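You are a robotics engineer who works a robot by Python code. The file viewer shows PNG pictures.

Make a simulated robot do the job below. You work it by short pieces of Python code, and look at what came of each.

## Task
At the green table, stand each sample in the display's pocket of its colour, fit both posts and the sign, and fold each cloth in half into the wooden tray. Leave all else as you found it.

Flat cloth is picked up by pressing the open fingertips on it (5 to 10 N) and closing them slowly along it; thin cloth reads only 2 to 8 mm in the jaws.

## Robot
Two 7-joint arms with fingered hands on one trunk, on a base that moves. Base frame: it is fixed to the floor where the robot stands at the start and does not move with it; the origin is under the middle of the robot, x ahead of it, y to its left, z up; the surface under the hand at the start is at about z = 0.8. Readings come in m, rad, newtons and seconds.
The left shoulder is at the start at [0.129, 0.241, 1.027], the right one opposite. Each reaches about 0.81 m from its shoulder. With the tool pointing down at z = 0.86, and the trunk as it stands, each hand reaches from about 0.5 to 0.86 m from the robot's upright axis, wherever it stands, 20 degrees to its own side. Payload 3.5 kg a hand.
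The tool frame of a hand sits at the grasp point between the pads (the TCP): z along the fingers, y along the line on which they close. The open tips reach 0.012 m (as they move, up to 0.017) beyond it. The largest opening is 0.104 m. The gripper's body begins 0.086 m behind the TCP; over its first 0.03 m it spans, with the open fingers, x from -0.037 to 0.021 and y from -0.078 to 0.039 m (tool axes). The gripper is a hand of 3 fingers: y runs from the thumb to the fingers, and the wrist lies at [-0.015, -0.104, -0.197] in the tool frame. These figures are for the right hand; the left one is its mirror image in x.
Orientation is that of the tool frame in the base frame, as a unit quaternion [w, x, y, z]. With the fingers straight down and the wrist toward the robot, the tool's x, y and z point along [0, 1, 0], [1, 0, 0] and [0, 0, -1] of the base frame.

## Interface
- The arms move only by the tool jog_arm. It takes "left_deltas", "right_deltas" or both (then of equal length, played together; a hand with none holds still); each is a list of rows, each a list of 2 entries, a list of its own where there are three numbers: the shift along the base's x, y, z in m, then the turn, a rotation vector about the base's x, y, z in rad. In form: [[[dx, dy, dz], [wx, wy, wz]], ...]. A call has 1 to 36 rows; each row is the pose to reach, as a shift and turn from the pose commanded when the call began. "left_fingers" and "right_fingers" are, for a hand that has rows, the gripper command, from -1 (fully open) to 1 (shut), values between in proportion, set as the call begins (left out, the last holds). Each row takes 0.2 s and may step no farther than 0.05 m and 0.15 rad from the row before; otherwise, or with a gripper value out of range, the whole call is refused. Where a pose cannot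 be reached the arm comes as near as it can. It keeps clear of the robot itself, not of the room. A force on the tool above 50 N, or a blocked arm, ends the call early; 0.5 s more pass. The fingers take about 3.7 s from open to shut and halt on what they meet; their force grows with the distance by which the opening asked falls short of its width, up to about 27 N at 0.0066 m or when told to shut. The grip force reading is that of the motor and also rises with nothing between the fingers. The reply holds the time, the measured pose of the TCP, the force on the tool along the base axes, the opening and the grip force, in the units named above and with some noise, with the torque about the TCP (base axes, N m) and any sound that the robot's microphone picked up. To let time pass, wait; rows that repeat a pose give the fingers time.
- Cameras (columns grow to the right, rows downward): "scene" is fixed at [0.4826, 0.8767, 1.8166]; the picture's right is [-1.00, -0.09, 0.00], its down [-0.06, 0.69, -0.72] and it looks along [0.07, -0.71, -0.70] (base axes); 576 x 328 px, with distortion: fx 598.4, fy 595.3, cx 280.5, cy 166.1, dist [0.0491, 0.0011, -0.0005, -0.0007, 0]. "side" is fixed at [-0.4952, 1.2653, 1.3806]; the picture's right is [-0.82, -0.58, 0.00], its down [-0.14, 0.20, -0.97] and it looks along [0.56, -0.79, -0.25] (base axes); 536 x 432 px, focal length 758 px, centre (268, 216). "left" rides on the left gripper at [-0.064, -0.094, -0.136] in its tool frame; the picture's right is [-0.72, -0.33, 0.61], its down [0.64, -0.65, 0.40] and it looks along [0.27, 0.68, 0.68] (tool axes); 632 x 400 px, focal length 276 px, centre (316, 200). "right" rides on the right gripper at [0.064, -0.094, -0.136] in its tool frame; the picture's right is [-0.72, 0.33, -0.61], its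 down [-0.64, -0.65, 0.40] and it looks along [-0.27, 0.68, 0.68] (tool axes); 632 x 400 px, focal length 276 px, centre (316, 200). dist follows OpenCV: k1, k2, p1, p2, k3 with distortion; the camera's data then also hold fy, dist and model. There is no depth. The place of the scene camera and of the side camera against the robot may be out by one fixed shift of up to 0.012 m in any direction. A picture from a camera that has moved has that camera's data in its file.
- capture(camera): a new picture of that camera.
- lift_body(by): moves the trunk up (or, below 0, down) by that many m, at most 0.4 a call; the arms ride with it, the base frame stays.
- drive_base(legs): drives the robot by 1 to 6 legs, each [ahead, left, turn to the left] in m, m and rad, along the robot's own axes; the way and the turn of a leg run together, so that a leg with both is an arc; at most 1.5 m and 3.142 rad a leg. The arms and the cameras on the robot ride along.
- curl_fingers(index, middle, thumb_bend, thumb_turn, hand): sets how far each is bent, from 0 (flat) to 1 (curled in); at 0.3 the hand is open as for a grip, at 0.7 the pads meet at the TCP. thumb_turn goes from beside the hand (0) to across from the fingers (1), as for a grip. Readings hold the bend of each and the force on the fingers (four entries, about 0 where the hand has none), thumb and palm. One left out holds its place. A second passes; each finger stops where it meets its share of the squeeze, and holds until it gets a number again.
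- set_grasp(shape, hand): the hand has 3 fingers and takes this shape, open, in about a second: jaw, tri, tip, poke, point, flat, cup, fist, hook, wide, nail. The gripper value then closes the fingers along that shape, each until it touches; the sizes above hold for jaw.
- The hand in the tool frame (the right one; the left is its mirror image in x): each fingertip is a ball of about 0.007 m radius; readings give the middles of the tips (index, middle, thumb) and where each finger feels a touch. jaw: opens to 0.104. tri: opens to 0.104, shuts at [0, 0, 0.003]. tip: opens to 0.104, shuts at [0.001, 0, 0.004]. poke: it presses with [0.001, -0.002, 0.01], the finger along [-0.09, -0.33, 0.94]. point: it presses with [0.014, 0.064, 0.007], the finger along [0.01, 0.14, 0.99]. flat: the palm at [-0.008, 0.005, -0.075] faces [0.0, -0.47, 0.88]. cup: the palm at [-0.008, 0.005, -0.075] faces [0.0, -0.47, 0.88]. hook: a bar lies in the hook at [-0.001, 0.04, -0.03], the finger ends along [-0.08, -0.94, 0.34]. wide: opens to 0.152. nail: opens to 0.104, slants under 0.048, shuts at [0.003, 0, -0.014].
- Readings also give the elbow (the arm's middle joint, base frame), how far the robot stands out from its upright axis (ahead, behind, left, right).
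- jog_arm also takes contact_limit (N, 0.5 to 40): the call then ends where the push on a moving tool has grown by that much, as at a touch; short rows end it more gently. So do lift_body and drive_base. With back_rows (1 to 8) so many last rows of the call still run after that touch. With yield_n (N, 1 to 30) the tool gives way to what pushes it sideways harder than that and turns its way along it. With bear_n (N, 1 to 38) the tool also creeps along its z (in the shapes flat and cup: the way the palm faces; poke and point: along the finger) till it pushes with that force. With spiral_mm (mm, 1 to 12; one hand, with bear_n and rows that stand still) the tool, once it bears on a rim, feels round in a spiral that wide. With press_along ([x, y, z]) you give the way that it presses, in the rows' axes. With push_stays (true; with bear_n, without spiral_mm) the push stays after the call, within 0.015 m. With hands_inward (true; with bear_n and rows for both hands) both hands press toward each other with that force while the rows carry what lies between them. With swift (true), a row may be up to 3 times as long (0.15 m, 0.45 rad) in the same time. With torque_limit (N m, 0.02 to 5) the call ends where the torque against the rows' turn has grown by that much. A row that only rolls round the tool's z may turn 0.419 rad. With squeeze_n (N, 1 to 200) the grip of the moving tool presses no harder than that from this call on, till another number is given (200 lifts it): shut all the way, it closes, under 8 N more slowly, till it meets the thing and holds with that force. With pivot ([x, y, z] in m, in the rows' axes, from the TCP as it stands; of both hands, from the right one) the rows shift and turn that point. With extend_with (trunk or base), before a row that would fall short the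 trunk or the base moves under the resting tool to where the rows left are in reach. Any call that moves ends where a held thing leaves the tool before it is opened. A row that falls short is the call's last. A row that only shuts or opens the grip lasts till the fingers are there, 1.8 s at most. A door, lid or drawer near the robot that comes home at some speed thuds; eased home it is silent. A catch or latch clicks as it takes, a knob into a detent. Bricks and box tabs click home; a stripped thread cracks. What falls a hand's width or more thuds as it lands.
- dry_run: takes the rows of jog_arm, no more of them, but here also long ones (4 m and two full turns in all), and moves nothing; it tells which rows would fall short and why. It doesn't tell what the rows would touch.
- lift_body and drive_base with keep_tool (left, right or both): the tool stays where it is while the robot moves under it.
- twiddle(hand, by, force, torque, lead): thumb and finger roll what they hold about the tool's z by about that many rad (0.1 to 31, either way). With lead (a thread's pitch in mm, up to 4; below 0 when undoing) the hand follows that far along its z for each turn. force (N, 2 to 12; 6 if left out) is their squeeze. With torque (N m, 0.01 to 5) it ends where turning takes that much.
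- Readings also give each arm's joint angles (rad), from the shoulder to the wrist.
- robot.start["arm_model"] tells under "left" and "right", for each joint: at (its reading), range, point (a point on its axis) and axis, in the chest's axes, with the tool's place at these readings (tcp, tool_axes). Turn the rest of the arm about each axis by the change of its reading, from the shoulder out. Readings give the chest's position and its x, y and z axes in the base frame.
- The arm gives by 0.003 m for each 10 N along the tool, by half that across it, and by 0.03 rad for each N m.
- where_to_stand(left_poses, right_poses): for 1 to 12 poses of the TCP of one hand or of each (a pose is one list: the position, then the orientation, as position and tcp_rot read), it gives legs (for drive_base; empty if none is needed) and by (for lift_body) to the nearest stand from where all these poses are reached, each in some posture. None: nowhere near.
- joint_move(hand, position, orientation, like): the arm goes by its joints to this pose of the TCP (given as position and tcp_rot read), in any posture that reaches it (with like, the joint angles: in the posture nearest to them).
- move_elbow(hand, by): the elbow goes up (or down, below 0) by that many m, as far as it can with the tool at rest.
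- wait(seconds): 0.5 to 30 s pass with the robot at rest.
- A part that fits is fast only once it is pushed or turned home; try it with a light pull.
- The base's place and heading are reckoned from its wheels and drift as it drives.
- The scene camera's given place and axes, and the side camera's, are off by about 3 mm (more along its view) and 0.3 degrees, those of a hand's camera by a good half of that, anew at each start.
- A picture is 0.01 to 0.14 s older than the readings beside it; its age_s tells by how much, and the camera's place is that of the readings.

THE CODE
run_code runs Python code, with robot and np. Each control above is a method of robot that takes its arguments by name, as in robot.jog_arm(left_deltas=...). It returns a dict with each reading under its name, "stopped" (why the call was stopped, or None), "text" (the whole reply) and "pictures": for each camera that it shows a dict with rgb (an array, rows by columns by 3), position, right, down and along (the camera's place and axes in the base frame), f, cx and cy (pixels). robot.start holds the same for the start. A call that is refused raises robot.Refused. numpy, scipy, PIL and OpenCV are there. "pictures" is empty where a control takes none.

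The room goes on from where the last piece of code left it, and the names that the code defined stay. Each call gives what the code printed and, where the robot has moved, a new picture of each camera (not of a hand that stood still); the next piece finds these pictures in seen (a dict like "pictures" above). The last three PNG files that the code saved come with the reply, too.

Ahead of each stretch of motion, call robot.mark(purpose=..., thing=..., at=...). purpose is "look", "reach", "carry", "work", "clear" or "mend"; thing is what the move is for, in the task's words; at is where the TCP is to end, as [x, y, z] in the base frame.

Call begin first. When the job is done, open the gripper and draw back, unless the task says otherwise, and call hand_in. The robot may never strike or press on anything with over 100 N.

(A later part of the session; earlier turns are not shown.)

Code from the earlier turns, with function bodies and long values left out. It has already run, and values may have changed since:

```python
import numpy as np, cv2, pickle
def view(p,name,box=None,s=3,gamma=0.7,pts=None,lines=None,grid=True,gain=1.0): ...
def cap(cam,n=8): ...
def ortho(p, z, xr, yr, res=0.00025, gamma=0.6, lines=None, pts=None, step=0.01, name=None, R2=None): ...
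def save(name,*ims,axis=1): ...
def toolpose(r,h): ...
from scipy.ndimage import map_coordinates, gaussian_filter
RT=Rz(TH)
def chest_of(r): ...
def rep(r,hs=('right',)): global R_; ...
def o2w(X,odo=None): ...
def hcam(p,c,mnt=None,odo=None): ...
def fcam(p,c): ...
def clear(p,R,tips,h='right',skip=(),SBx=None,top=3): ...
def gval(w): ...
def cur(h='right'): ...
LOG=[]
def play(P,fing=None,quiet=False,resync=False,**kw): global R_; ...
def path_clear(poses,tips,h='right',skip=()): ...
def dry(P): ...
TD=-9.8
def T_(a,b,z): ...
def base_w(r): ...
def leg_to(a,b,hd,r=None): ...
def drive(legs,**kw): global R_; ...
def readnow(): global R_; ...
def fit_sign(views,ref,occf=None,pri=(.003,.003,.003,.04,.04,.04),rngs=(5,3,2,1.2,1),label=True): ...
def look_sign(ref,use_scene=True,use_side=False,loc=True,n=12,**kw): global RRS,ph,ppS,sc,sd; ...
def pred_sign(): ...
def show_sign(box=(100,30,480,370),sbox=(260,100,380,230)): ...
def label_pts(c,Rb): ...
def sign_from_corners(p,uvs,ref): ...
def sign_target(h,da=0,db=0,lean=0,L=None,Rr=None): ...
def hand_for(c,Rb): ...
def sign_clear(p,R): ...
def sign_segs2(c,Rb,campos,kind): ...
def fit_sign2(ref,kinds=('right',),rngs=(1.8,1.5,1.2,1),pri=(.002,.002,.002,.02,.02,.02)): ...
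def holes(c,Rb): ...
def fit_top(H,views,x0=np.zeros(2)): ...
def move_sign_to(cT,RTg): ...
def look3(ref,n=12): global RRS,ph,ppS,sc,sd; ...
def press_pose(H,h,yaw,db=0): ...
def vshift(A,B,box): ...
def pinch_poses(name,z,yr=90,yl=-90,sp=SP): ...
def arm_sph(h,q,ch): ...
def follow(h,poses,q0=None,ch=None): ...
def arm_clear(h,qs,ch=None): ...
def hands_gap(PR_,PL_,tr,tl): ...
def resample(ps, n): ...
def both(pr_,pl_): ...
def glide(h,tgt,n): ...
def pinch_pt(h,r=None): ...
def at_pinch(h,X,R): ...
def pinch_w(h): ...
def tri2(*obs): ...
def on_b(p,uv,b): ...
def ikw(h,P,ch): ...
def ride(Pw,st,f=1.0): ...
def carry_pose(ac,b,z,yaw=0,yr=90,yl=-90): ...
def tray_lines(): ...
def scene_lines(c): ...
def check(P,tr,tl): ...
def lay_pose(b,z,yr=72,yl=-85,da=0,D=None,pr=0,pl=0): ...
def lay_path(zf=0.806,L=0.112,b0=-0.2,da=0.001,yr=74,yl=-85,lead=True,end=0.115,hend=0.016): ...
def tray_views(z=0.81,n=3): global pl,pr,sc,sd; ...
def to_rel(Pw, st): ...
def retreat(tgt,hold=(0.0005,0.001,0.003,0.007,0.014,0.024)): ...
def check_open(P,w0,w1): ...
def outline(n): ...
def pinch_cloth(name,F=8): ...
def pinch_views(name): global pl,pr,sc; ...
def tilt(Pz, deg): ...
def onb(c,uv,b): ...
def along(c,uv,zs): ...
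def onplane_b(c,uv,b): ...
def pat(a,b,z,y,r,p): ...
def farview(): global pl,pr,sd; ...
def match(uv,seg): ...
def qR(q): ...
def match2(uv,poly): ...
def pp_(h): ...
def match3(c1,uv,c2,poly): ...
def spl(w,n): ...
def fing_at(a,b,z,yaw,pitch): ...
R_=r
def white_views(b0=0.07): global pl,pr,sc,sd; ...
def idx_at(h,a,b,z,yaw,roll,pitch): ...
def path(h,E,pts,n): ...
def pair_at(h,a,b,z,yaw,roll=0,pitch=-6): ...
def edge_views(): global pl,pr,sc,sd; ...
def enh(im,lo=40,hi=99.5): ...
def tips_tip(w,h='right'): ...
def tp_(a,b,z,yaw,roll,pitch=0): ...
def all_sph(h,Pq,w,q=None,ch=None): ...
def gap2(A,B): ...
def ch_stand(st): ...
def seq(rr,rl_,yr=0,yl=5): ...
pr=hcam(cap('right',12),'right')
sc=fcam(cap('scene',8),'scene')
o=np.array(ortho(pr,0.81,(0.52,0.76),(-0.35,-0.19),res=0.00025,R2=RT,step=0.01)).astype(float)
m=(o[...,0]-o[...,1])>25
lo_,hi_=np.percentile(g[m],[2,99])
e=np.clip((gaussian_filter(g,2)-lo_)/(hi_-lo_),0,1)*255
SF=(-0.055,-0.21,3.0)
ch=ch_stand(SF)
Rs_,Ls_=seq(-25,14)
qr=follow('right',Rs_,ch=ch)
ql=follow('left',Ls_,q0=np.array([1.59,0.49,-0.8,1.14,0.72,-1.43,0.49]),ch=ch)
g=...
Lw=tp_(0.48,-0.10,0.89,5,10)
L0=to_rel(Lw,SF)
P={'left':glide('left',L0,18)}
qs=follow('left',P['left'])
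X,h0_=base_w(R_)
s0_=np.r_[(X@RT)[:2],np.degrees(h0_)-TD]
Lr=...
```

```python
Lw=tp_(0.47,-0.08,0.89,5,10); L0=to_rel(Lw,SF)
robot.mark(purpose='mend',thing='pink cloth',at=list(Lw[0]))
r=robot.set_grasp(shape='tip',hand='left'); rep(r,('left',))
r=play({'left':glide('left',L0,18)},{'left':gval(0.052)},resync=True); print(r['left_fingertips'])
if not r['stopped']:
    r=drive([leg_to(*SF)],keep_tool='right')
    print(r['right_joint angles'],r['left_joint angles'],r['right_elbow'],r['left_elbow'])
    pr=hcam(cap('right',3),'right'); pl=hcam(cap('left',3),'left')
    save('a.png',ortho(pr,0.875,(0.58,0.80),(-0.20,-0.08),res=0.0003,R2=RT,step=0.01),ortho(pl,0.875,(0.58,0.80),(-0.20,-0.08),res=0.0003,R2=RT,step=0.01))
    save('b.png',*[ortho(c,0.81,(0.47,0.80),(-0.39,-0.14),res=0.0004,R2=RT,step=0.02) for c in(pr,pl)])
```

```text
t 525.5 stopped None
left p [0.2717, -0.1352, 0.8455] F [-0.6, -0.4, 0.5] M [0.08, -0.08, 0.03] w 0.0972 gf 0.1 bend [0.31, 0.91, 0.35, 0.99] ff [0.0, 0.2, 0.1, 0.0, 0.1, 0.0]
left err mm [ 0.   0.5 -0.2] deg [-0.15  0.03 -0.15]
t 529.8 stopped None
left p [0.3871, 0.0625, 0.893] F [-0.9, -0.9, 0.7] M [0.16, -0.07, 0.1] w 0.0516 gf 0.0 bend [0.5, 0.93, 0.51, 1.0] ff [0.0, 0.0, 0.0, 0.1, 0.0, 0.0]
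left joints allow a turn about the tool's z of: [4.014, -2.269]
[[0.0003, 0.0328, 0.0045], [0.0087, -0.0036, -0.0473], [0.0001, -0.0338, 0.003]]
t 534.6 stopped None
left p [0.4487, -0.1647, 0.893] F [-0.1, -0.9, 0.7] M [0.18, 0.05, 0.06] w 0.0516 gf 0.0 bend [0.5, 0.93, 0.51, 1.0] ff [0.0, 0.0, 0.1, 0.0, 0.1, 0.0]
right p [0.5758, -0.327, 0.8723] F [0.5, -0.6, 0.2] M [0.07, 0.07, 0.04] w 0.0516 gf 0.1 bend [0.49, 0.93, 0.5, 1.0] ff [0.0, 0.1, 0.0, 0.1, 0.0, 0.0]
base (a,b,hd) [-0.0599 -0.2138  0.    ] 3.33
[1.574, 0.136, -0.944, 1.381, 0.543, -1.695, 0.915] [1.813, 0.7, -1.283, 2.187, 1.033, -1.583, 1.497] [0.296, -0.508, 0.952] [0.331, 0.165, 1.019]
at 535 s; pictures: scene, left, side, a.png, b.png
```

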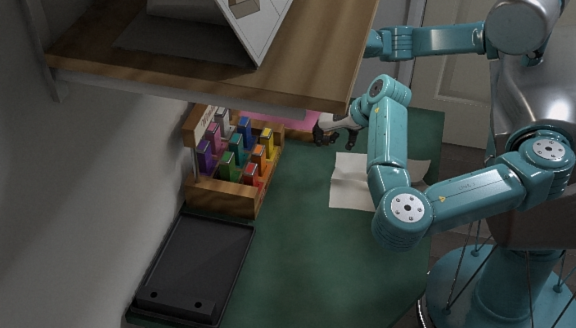

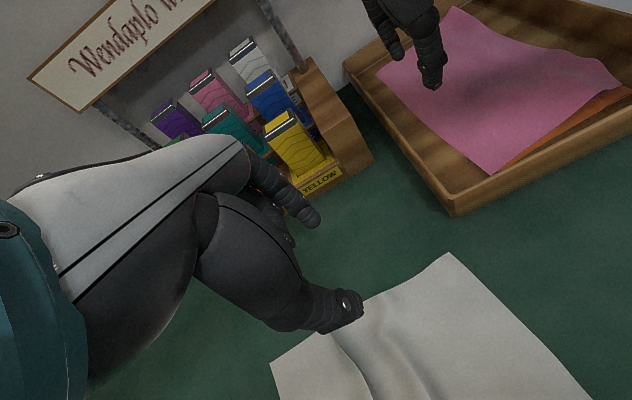

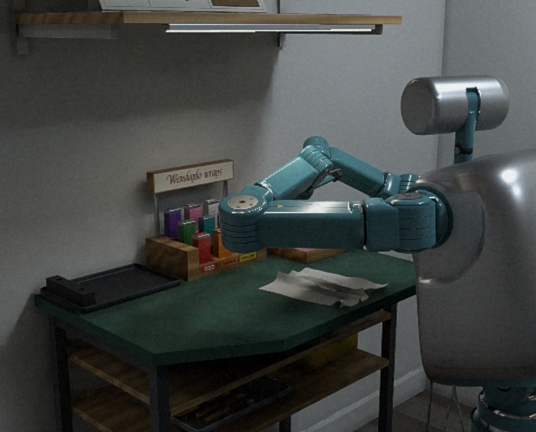

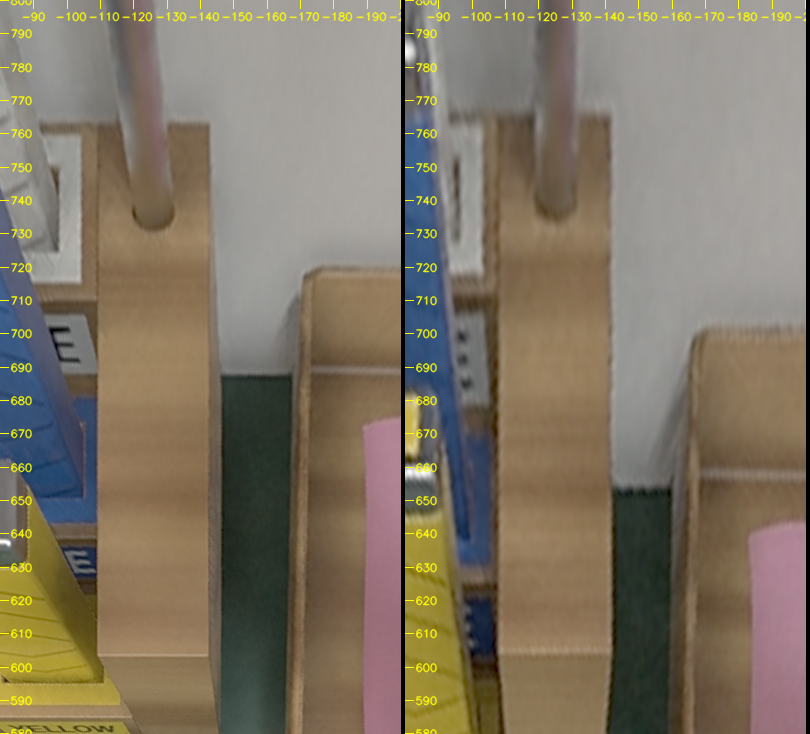

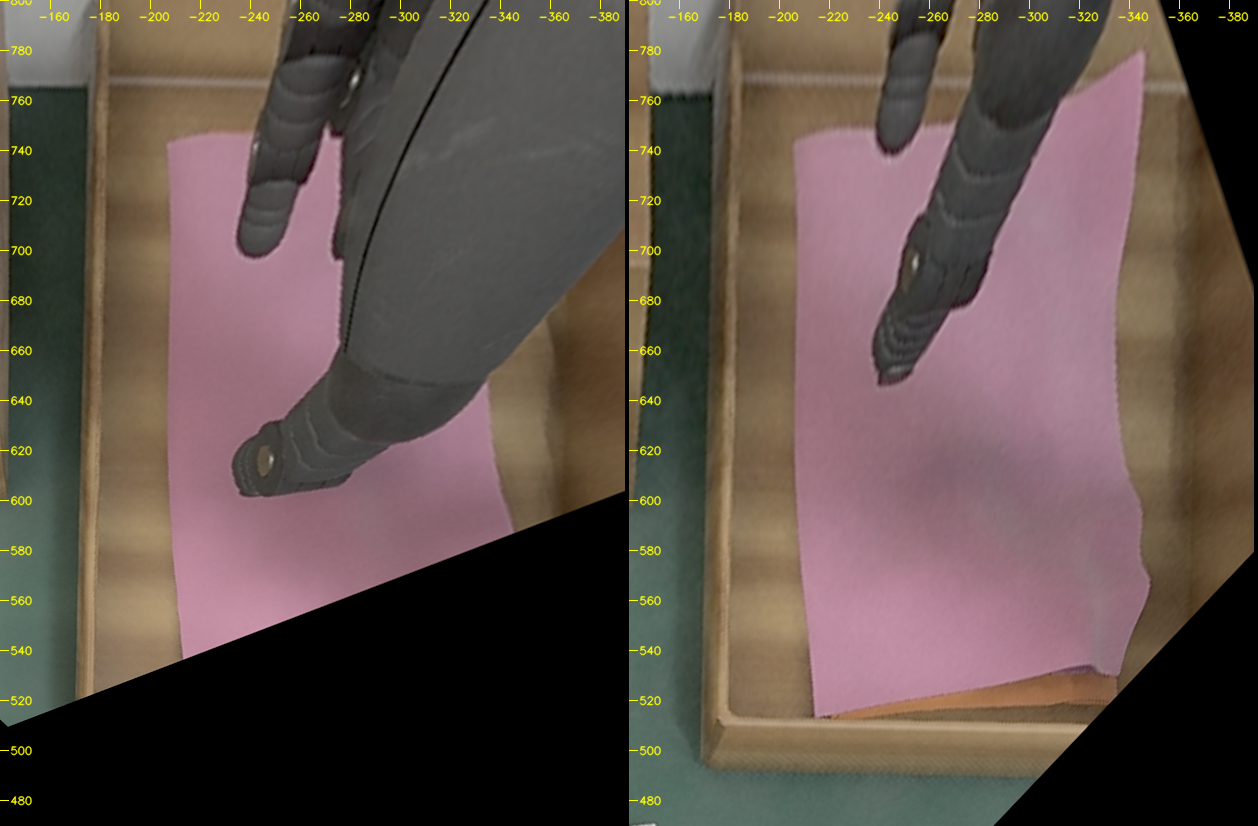

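```python
pl=hcam(cap('left',12),'left')
save('a.png',view(pl,None,(470,50,632,200),s=8,gamma=0.55))
save('b.png',ortho(pl,0.81,(0.49,0.60),(-0.37,-0.19),res=0.00015,R2=RT,step=0.01))
print(pl['position']@RT, pr['position']@RT)
```

```text
[ 0.3795 -0.1261  1.0381] [ 0.5284 -0.1523  1.0078]
at 535 s; pictures: a.png, b.png
```

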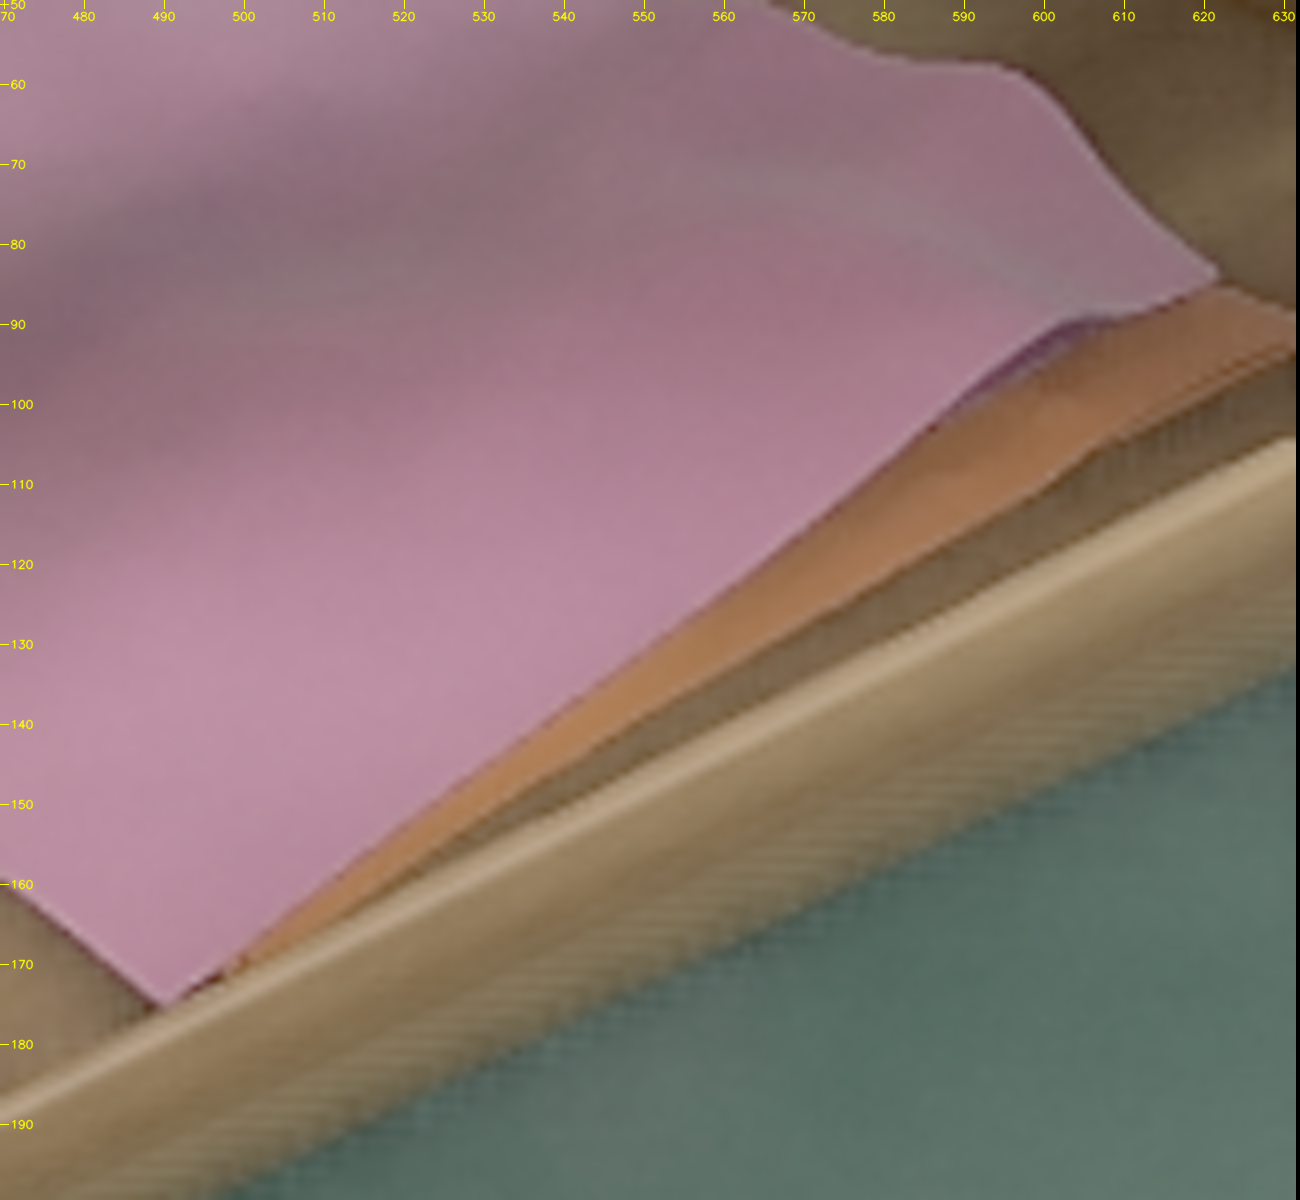

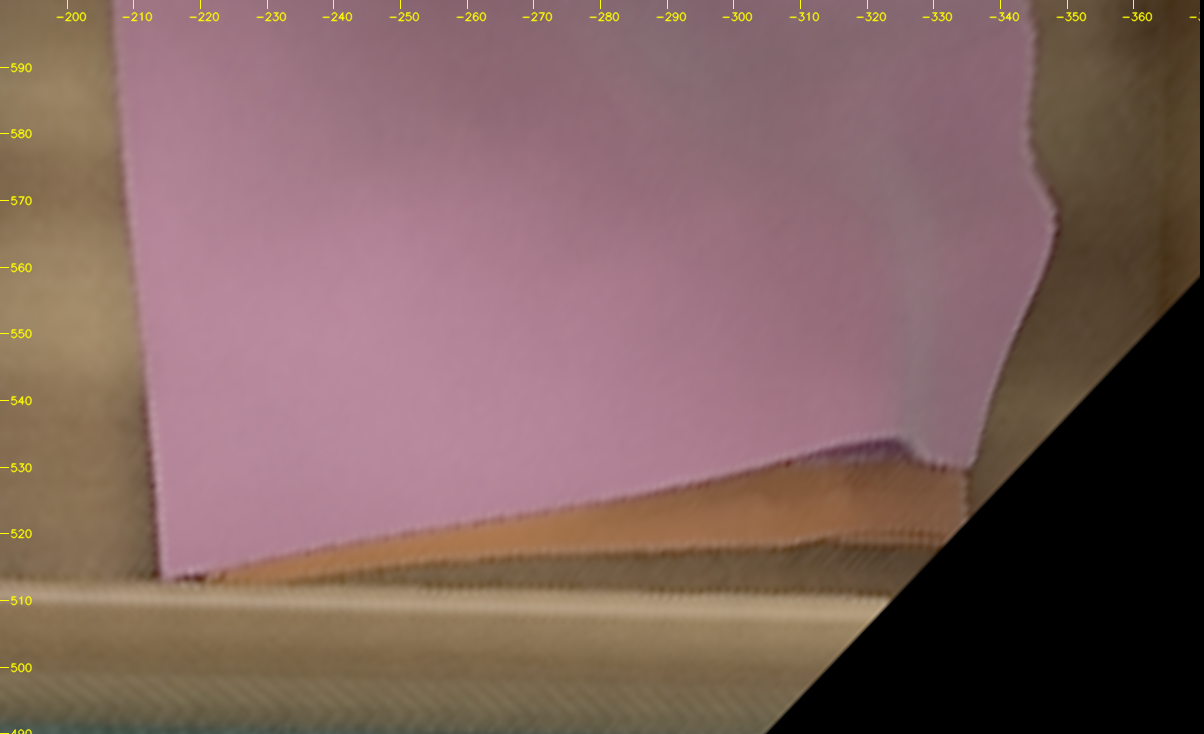

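```python
RRo,RLo=-22,14
ER=tp_(0.704,-0.210,0.825,0.3,RRo,0.6); EL=tp_(0.554,-0.2122,0.825,3.7,RLo,0.6)
n=16
P={'right':path('right',ER,[(0.67,-0.215,0.872),(0.70,-0.2105,0.852)],n),'left':path('left',EL,[(0.505,-0.145,0.888),(0.549,-0.205,0.865)],n)}
qr=follow('right',P['right']); ql=follow('left',P['left']); ch=chest_of(R_)
print(max(e for q,e in qr),max(e for q,e in ql),arm_clear('right',qr),arm_clear('left',ql))
g=[round(gap2(all_sph('right',a,0.052,qa[0],ch),all_sph('left',b,0.052,qb[0],ch))*1000) for a,b,qa,qb in zip(P['right'],P['left'],qr,ql)]; print(g)
cR=path_clear(P['right'],tips_tip(0.052),skip=('table',)); cL=path_clear(P['left'],tips_tip(0.052,'left'),'left',skip=('table',)); print(cR,cL)
d=dry(P); print(d)
sa=arm_sph('left',ql[-1][0],ch); print(np.c_[o2w(sa[:,:3])@RT,sa[:,3]][::6].round(3))
```

```text
5.044414238612854e-05 6.607438704776906e-05 (74, 'trayF', 15) (88, 'trayF', 15)
[57, 52, 47, 42, 38, 36, 34, 34, 34, 34, 35, 37, 40, 43, 45, 46]
((20.4, 'trayB', 'index1'), 15) ((10.3, 'trayF', 'thumb1'), 15)
every row is in reach
[[ 0.059  0.038  1.027  0.06 ]
 [ 0.082  0.044  1.024  0.06 ]
 [ 0.105  0.049  1.02   0.06 ]
 [ 0.129  0.054  1.017  0.06 ]
 [ 0.152  0.06   1.014  0.06 ]
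 [ 0.176  0.065  1.01   0.06 ]
 [ 0.199  0.071  1.007  0.06 ]
 [ 0.222  0.076  1.003  0.06 ]
 [ 0.246  0.081  1.     0.06 ]
 [ 0.269  0.087  0.996  0.06 ]
 [ 0.292  0.092  0.993  0.06 ]
 [ 0.316  0.098  0.989  0.06 ]
 [ 0.339  0.103  0.986  0.06 ]
 [ 0.354  0.098  0.985  0.06 ]
 [ 0.362  0.075  0.988  0.059]
 [ 0.37   0.053  0.99   0.058]
 [ 0.378  0.03   0.993  0.057]
 [ 0.386  0.007  0.996  0.056]
 [ 0.394 -0.016  0.998  0.055]
 [ 0.402 -0.039  1.001  0.054]
 [ 0.41  -0.061  1.004  0.054]
 [ 0.418 -0.084  1.006  0.053]
 [ 0.427 -0.107  1.009  0.052]
 [ 0.435 -0.13   1.012  0.051]
 [ 0.443 -0.153  1.014  0.05 ]
 [ 0.455 -0.159  1.002  0.051]
 [ 0.47  -0.163  0.982  0.05 ]]
at 535 s; pictures: scene, side
```

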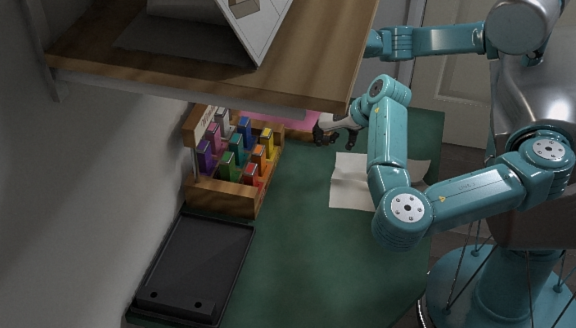

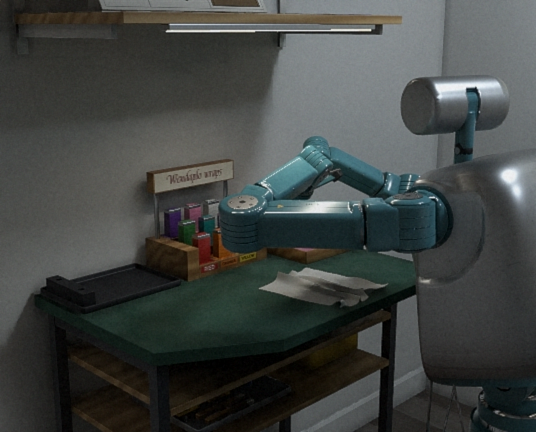

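```python
robot.mark(purpose='mend',thing='pink cloth',at=list(ER[0]))
r=play(P)
def tipsT(h):
    p,R=cur(h); pm,Rm=toolpose(R_,h); t=np.array(R_[h+'_fingertips']); return np.array([o2w(pm+Rm@x) for x in t])@RT
def strip_views(z=0.809):
    global pr,pl
    pr=hcam(cap('right',4),'right'); pl=hcam(cap('left',4),'left')
    pts=[T_(a,b,z) for h in('right','left') for a,b,_ in tipsT(h)[[0,2]]]
    ims=[]
    for c in(pr,pl):
        o=np.ascontiguousarray(np.array(ortho(c,z,(0.49,0.77),(-0.29,-0.17),res=0.00025,R2=RT,step=0.01)))
        for X in pts:
            a,b,_=X@RT; cv2.circle(o,(int((-0.17-b)/0.00025),int((0.77-a)/0.00025)),4,(0,255,0),-1)
        ims.append(o)
    save('a.png',*ims)
    print(tipsT('right').round(4)); print(tipsT('left').round(4))
strip_views()
```

```text
right err mm [-0.1 -0.  -0.1] deg [ 0.23  0.07 -0.08]
left err mm [-0.2 -0.7  0.3] deg [0.21 0.01 0.19]
t 538.3 stopped None
right p [0.6566, -0.3344, 0.828] F [-1.7, -0.4, 0.9] M [0.01, -0.14, -0.04] w 0.0516 gf 0.1 bend [0.49, 0.93, 0.5, 1.0] ff [0.0, 0.0, 0.0, 0.1, 0.0, 0.0]
left p [0.5086, -0.3094, 0.8285] F [-0.6, -1.3, 1.3] M [0.25, 0.03, 0.14] w 0.0516 gf 0.1 bend [0.5, 0.93, 0.51, 1.0] ff [0.0, 0.0, 0.1, 0.0, 0.1, 0.0]
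left joints allow a turn about the tool's z of: [2.269, -0.698] | right joints allow a turn about the tool's z of: [0.873, -0.873]
[[ 0.7367 -0.2097  0.8246]
 [ 0.7007 -0.2377  0.8688]
 [ 0.6709 -0.2105  0.8251]]
[[ 0.5871 -0.2106  0.8244]
 [ 0.5489 -0.1927  0.8723]
 [ 0.5207 -0.2151  0.8252]]
at 538 s; pictures: scene, right, left, side, a.png
```

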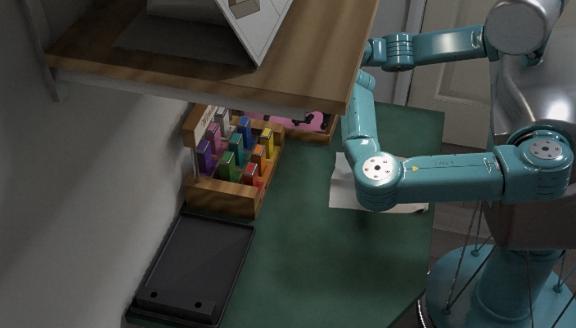

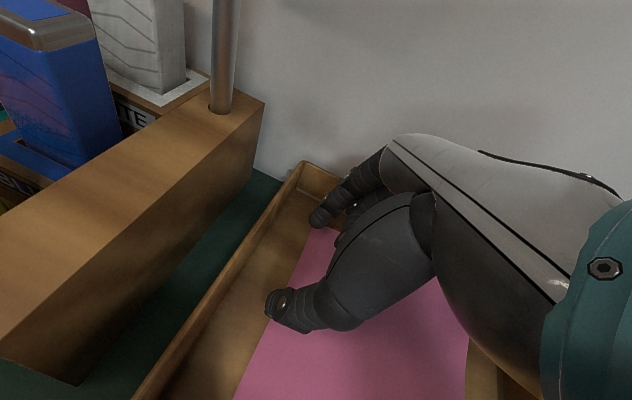

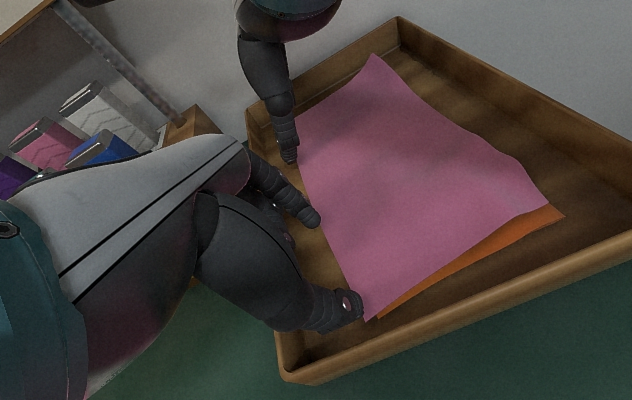

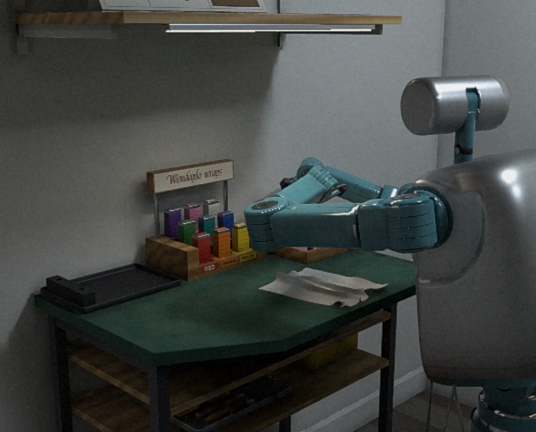

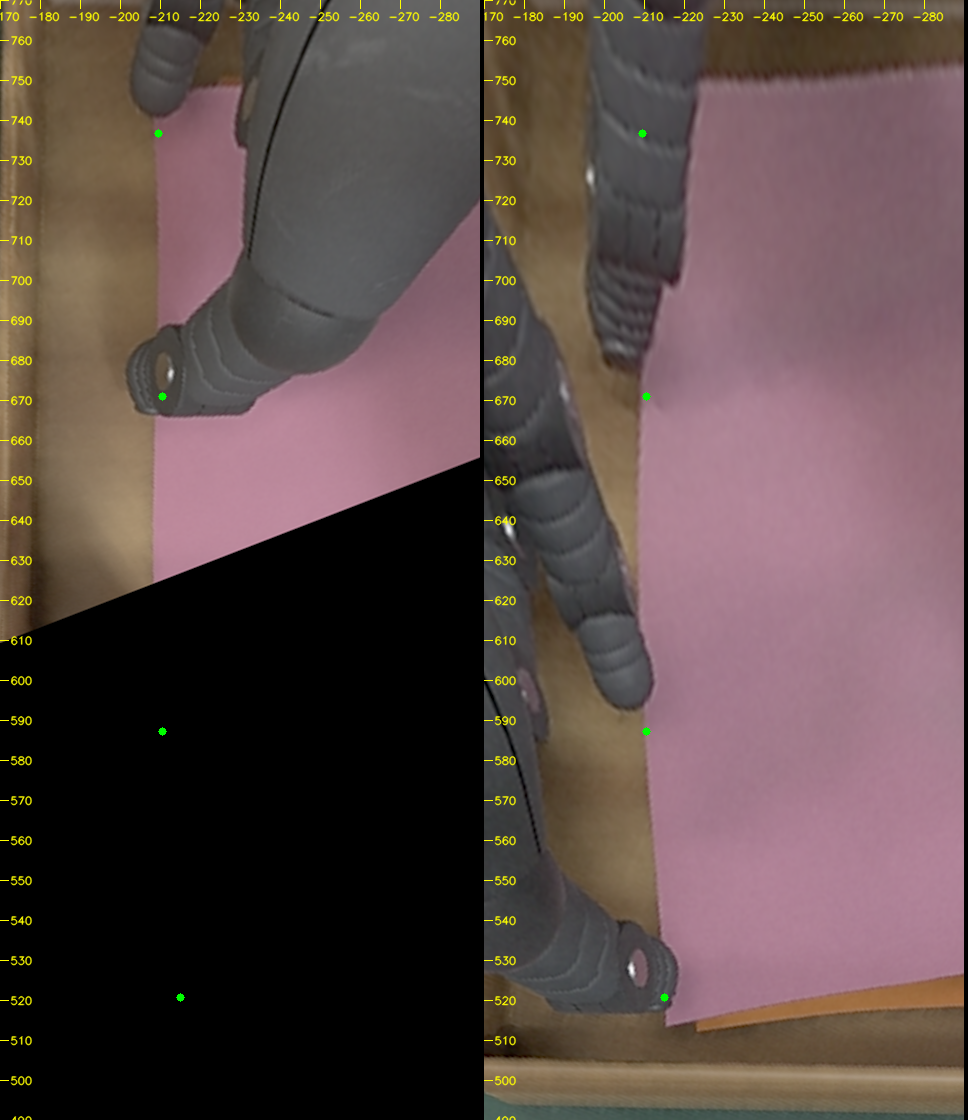

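```python
robot.mark(purpose='mend',thing='pink cloth',at=list(T_(0.704,-0.214,0.815)))
ER=tp_(0.7055,-0.2138,0.8175,0.0,RRo,0.9); EL=tp_(0.554,-0.2155,0.8175,3.1,RLo,0.9)
P={'right':glide('right',ER,3)+[ER]*5,'left':glide('left',EL,3)+[EL]*5}
r=play(P,bear_n=6,press_along=[0,0,-1])
strip_views()
save('b.png',view(pl,None,(260,170,420,350),s=6,gamma=0.55),view(pr,None,(240,180,400,360),s=6,gamma=0.55))
```

```text
right err mm [-0.3 -0.2 -4.1] deg [ 0.18 -0.    0.01]
left err mm [-0.7 -0.3 -3.6] deg [-0.1   0.1   0.24]
t 540.5 stopped None
right p [0.6572, -0.3386, 0.8165] F [-1.3, 0.0, 6.6] M [-0.05, 0.23, -0.01] w 0.0522 gf 0.1 bend [0.49, 0.93, 0.5, 1.0] ff [0.1, 0.1, 0.0, 0.0, 5.7, 0.0]
left p [0.5076, -0.3122, 0.8171] F [-0.9, -1.4, 6.4] M [0.31, 0.26, 0.14] w 0.0522 gf 0.1 bend [0.5, 0.93, 0.5, 1.0] ff [0.1, 0.0, 0.0, 0.0, 1.4, 0.0]
left joints allow a turn about the tool's z of: [2.269, -0.698] | right joints allow a turn about the tool's z of: [0.873, -0.873]
[[ 0.7381 -0.214   0.8133]
 [ 0.7016 -0.2417  0.8573]
 [ 0.6723 -0.2144  0.8134]]
[[ 0.5866 -0.2138  0.8131]
 [ 0.5484 -0.1954  0.8608]
 [ 0.5202 -0.2178  0.8137]]
at 541 s; pictures: scene, right, left, side, a.png, b.png
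```

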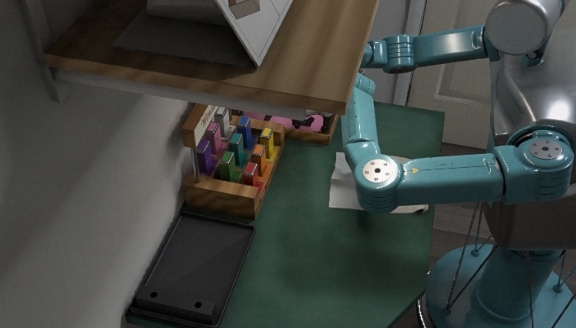

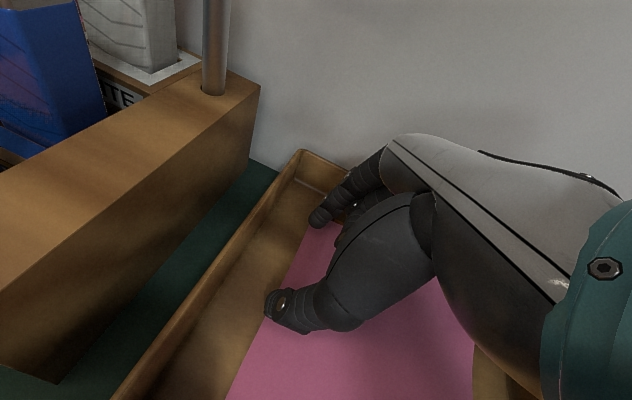

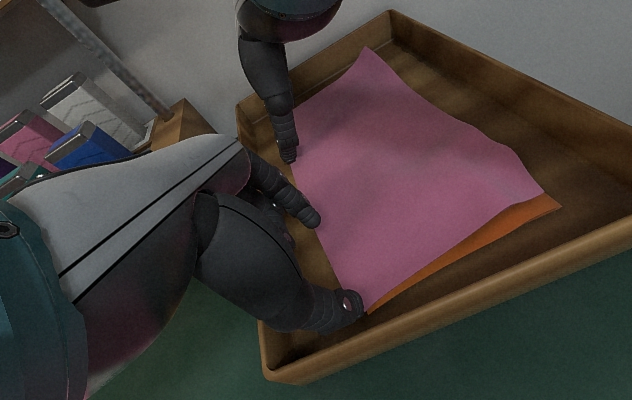

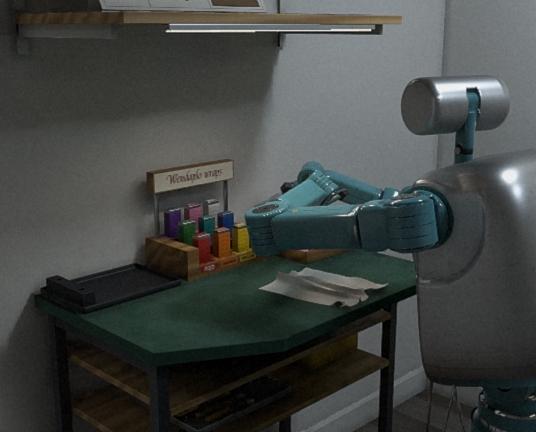

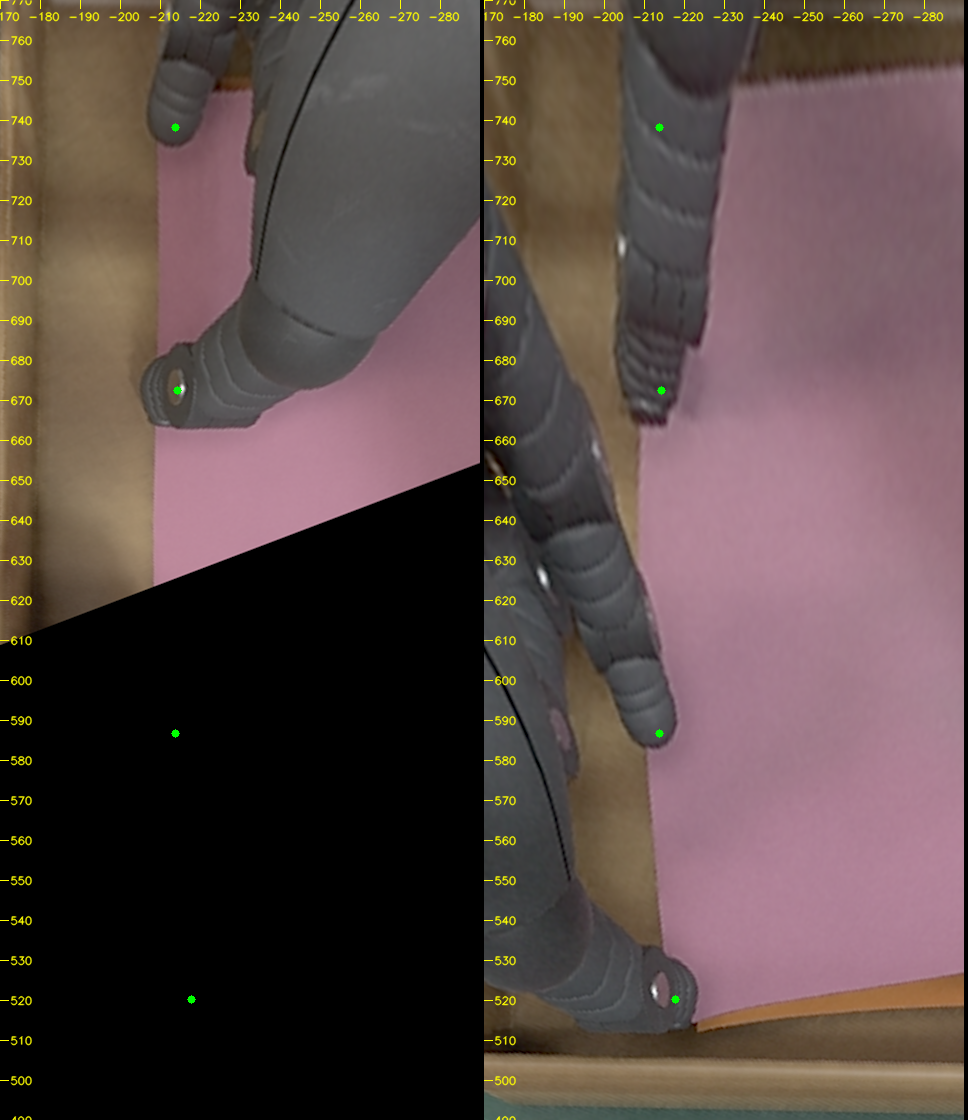

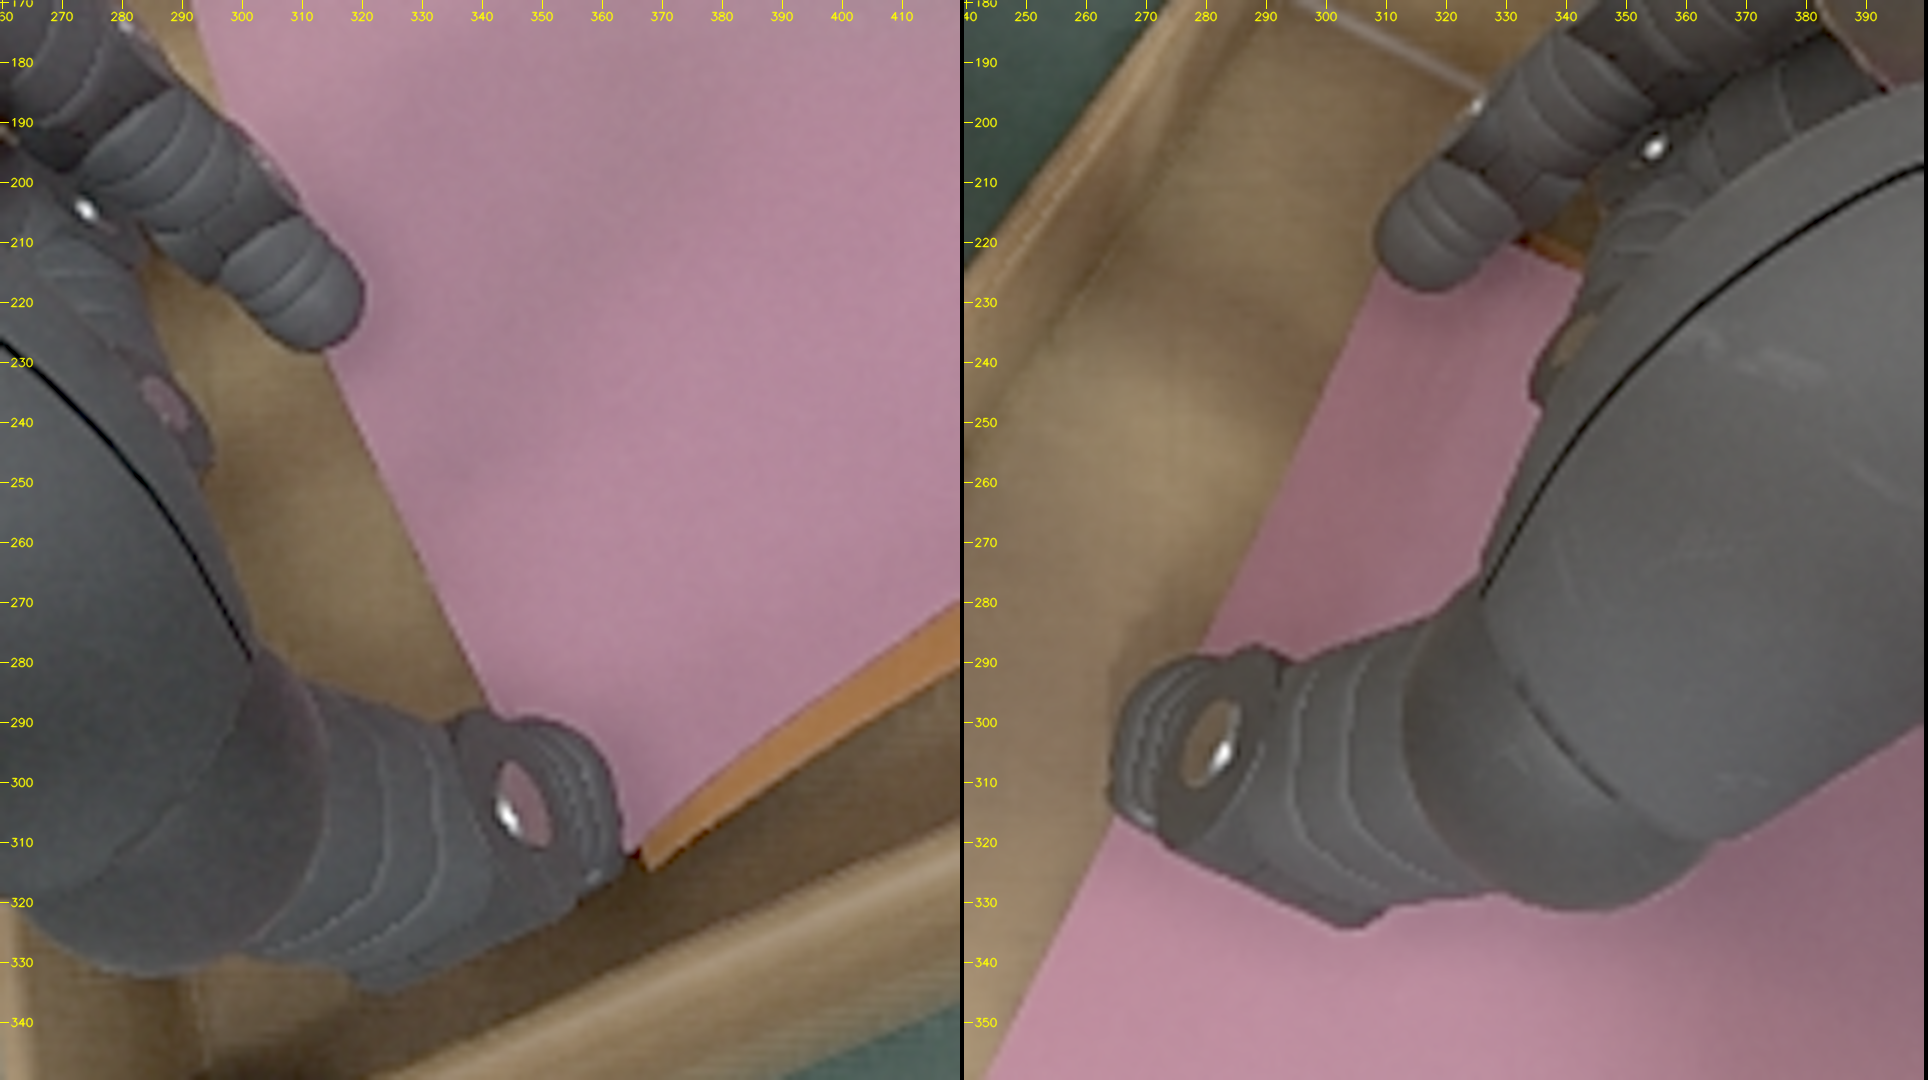

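```python
for l in LOG[95:]:
    for h in('right','left'):
        if l[h+'_wrist_force'][2]>3.5:
            p,R=toolpose(l,h); t=np.array(l[h+'_fingertips']); z=(p+t@R.T)[:,2]
            Fm=np.array(l[h+'_moment'])@R
            print(l['t'],h[0],l[h+'_shape'],'w',l[h+'_grip_width'],'Fz',l[h+'_wrist_force'][2],'Mx',Fm[0].round(2),l[h+'_finger forces'],(z*1000).round(1))
print(R_['text'])
```

```text
253.7 r jaw w 0.0519 Fz 6.2 Mx -0.22 [0.6, 0.1, 0.0, 0.1, 0.1, 0.1] [808.2 808.8 809.5]
258.6 r jaw w 0.0036 Fz 6.2 Mx 0.07 [0.0, 0.1, 0.1, 0.0, 0.0, 0.0] [808.8 809.5 809.6]
281.3 r jaw w 0.0609 Fz 8.4 Mx -0.16 [0.1, 0.1, 0.0, 0.0, 0.0, 0.1] [808.9 808.5 808. ]
281.3 l jaw w 0.0603 Fz 7.8 Mx 0.05 [0.1, 0.0, 0.0, 0.0, 0.8, 0.0] [808.6 808.8 809. ]
286.9 r jaw w 0.0078 Fz 8.1 Mx -0.23 [0.1, 0.1, 0.1, 0.0, 0.0, 0.1] [807.8 810.4 812.7]
286.9 l jaw w 0.0114 Fz 7.2 Mx 0.09 [0.0, 0.1, 0.0, 0.0, 0.1, 0.1] [809.4 810.2 811.9]
291.8 r jaw w 0.0459 Fz 6.0 Mx 0.11 [0.7, 0.1, 0.0, 0.0, 0.0, 0.0] [807.7 808.1 809.1]
291.8 l jaw w 0.0462 Fz 7.2 Mx 0.0 [0.0, 0.0, 0.0, 0.0, 0.0, 0.0] [808.9 808.6 809.1]
299.5 r jaw w 0.0948 Fz 5.7 Mx -0.4 [0.0, 0.0, 0.1, 0.0, 0.1, 0.1] [807.6 808.3 808.3]
299.5 l jaw w 0.0942 Fz 5.1 Mx -0.1 [0.0, 0.0, 0.1, 0.1, 0.1, 0.0] [809.7 808.5 810.3]
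308.1 r jaw w 0.0942 Fz 4.0 Mx 0.29 [0.0, 0.0, 0.0, 0.0, 0.4, 0.1] [809.1 809.5 807.2]
308.1 l jaw w 0.0912 Fz 9.3 Mx 0.55 [0.0, 0.0, 0.0, 0.0, 0.5, 0.0] [811.5 810.3 808. ]
317.8 l jaw w 0.0339 Fz 8.0 Mx 0.25 [0.0, 0.0, 0.0, 0.0, 0.1, 0.1] [808.8 808.8 810. ]
321.6 l jaw w 0.0027 Fz 7.9 Mx 0.12 [0.0, 0.0, 0.1, 0.0, 0.0, 0.0] [812.9 811.1 812.6]
324.8 l jaw w 0.0519 Fz 8.5 Mx 0.26 [0.0, 0.0, 0.0, 0.1, 4.8, 0.0] [808.9 809.4 809. ]
328.3 l jaw w 0.0285 Fz 9.1 Mx 0.26 [0.0, 0.0, 0.1, 0.0, 3.6, 0.1] [809.3 808.5 808.9]
332.0 l jaw w 0.0 Fz 5.2 Mx 0.16 [0.0, 0.1, 0.0, 0.0, 0.1, 0.1] [810.  809.7 808.3]
335.0 r jaw w 0.048 Fz 7.2 Mx 0.18 [0.1, 0.0, 0.1, 0.0, 0.1, 0.0] [808.3 809.6 808.9]
339.7 r jaw w 0.0039 Fz 5.5 Mx 0.04 [0.0, 0.1, 0.1, 0.0, 0.1, 0.1] [809.8 807.6 809.9]
347.4 l jaw w 0.1005 Fz 6.2 Mx -0.23 [0.0, 0.1, 0.1, 0.1, 0.1, 0.0] [809.7 808.4 811.5]
365.1 l jaw w 0.0384 Fz 4.2 Mx 0.05 [0.1, 0.1, 0.1, 0.0, 0.0, 0.0] [808.8 809.6 810.3]
370.6 l jaw w 0.0018 Fz 4.6 Mx 0.17 [0.0, 0.0, 0.0, 0.0, 0.1, 0.0] [809.  809.1 811.2]
407.5 r jaw w 0.0039 Fz 4.0 Mx 0.17 [0.0, 0.0, 0.0, 0.0, 0.0, 0.0] [814.  816.1 818.3]
421.5 l jaw w 0.0504 Fz 6.7 Mx -0.03 [0.0, 0.0, 0.0, 0.0, 0.1, 0.0] [808.3 808.7 809.4]
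426.3 l jaw w 0.0021 Fz 7.8 Mx 0.08 [0.0, 0.1, 0.0, 0.1, 0.0, 0.0] [810.  809.8 812.5]
432.2 r jaw w 0.0474 Fz 6.9 Mx 0.14 [0.0, 0.0, 0.0, 0.0, 0.1, 0.1] [809.1 808.6 808.6]
440.6 r jaw w 0.0483 Fz 7.5 Mx 0.04 [0.0, 0.0, 0.0, 0.1, 0.1, 0.0] [807.7 808.5 809.7]
445.3 r jaw w 0.0012 Fz 4.5 Mx 0.04 [0.0, 0.0, 0.0, 0.1, 0.0, 0.0] [809.3 808.7 808.9]
474.0 r jaw w 0.0714 Fz 3.8 Mx -0.01 [0.2, 0.1, 0.0, 0.1, 0.0, 0.1] [808.4 810.6 818.7]
474.0 l jaw w 0.0705 Fz 4.6 Mx -0.13 [0.0, 0.0, 0.1, 0.0, 0.0, 0.1] [809.5 812.5 819.6]
477.3 r jaw w 0.0714 Fz 4.7 Mx -0.09 [4.0, 0.1, 0.0, 0.1, 0.0, 0.0] [808.9 810.7 818.6]
477.3 l jaw w 0.0714 Fz 4.4 Mx -0.19 [1.5, 0.0, 0.0, 0.0, 0.1, 0.0] [809.1 812.2 818.9]
480.4 r jaw w 0.0702 Fz 4.6 Mx -0.23 [0.0, 0.0, 0.0, 0.0, 0.0, 0.0] [808.1 808.3 818.7]
480.4 l jaw w 0.0705 Fz 6.4 Mx -0.08 [0.0, 0.1, 0.1, 0.0, 0.0, 0.1] [808.9 808.4 818.7]
483.7 r jaw w 0.0711 Fz 6.7 Mx -0.28 [0.0, 0.1, 0.1, 0.0, 0.0, 0.0] [808.6 809.  818.9]
483.7 l jaw w 0.0708 Fz 4.9 Mx -0.19 [0.0, 0.0, 0.1, 0.0, 0.1, 0.0] [808.8 808.  818.5]
486.1 r jaw w 0.0708 Fz 6.2 Mx -0.27 [0.0, 0.0, 0.1, 0.0, 0.0, 0.1] [808.3 808.2 818.6]
486.1 l jaw w 0.0702 Fz 6.1 Mx -0.24 [0.0, 0.0, 0.1, 0.0, 0.0, 0.1] [808.6 808.6 818.3]
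490.3 r jaw w 0.0708 Fz 4.3 Mx -0.29 [0.1, 0.1, 0.0, 0.0, 0.0, 0.1] [808.7 808.5 819.2]
490.3 l jaw w 0.0705 Fz 3.7 Mx -0.12 [0.0, 0.0, 0.0, 0.0, 0.1, 0.1] [808.9 808.2 818.6]
495.3 r jaw w 0.0705 Fz 5.5 Mx -0.23 [0.1, 0.0, 0.0, 0.1, 0.0, 0.0] [808.2 808.  818.6]
495.3 l jaw w 0.0717 Fz 5.2 Mx -0.26 [0.0, 0.1, 0.1, 0.0, 0.1, 0.0] [809.  809.1 836.1]
499.4 r jaw w 0.0708 Fz 5.1 Mx -0.21 [0.1, 0.0, 0.0, 0.0, 0.0, 0.0] [808.5 808.3 818.8]
499.4 l jaw w 0.0705 Fz 4.7 Mx -0.27 [0.0, 0.0, 0.0, 0.0, 0.0, 0.0] [808.8 808.8 837. ]
506.3 r jaw w 0.0426 Fz 8.2 Mx -0.1 [0.1, 0.0, 0.0, 0.0, 0.0, 0.1] [808.6 809.3 808.5]
506.3 l jaw w 0.0408 Fz 10.4 Mx 0.28 [0.0, 0.1, 0.2, 0.0, 3.2, 0.0] [809.1 810.2 809.1]
508.8 r jaw w 0.0072 Fz 3.8 Mx -0.15 [0.0, 0.0, 0.1, 0.0, 0.0, 0.1] [807.4 809.  809.6]
514.1 r jaw w 0.087 Fz 7.7 Mx -0.14 [0.1, 0.0, 0.0, 0.0, 0.0, 0.0] [808.2 808.4 808. ]
514.1 l jaw w 0.0882 Fz 6.4 Mx -0.01 [0.1, 0.0, 0.0, 0.0, 0.0, 0.0] [809.  809.1 808.4]
516.2 r jaw w 0.0474 Fz 4.8 Mx -0.21 [0.0, 0.0, 0.1, 0.0, 0.0, 0.0] [809.8 808.4 809.9]
516.2 l jaw w 0.0477 Fz 6.0 Mx -0.03 [0.0, 0.1, 0.0, 0.0, 0.6, 0.1] [809.3 807.8 810. ]
540.5 r tip w 0.0522 Fz 6.6 Mx 0.2 [0.1, 0.1, 0.0, 0.0, 5.7, 0.0] [813.3 857.3 813.4]
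540.5 l tip w 0.0522 Fz 6.4 Mx 0.25 [0.1, 0.0, 0.0, 0.0, 1.4, 0.0] [813.1 860.8 813.7]
t: 540.5
left_position: [0.5076, -0.3122, 0.8171]
left_tcp_rot: [0.087, 0.74, 0.661, -0.087]
left_wrist_force: [-0.9, -1.4, 6.4]
left_mean force: [-0.48, -1.31, 3.55]
left_moment: [0.31, 0.26, 0.14]
left_grip_width: 0.0522
left_grip_force: 0.1
left_shape: tip
left_bend: [0.5, 0.93, 0.5, 1.0]
left_finger forces: [0.1, 0.0, 0.0, 0.0, 1.4, 0.0]
left_fingertips: [[0.0003, 0.0328, 0.0045], [0.0087, -0.0036, -0.0473], [0.0001, -0.0338, 0.003]]
left_touch: [-, -, [0.0055, -0.0365, 0.0104]]
left_joint angles: [1.686, 0.257, -1.412, 1.665, 0.775, -1.363, 1.496]
left_elbow: [0.362, 0.036, 0.973]
right_position: [0.6572, -0.3386, 0.8165]
right_tcp_rot: [-0.118, 0.752, 0.63, 0.152]
right_wrist_force: [-1.3, 0.0, 6.6]
right_mean force: [-1.25, -0.13, 5.28]
right_moment: [-0.05, 0.23, -0.01]
right_grip_width: 0.0522
right_grip_force: 0.1
right_shape: tip
right_bend: [0.49, 0.93, 0.5, 1.0]
right_finger forces: [0.1, 0.1, 0.0, 0.0, 5.7, 0.0]
right_fingertips: [[0.0, 0.0323, 0.004], [-0.0091, -0.0034, -0.0478], [-0.0003, -0.0335, 0.0027]]
right_touch: [-, -, [-0.0047, -0.0369, 0.0111]]
right_joint angles: [1.452, 0.127, -0.752, 1.026, 0.641, -1.161, 0.77]
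right_elbow: [0.286, -0.507, 0.921]
left joints allow a turn about the tool's z of: [2.269, -0.698]
right joints allow a turn about the tool's z of: [0.873, -0.873]
trunk travel left (down, up): [-0.128, 0.627]
robot x, y, heading: [-0.0966, -0.2052, -0.115]
stands out: [0.81, 0.24, 0.35, 0.34]
chest position: [0.0154, -0.2141, 1.0332]
chest axes: [[0.9458, -0.1126, -0.3045], [0.1182, 0.993, -0.0001], [0.3024, -0.0359, 0.9525]]
at 541 s; pictures: none, as the robot has not moved
```

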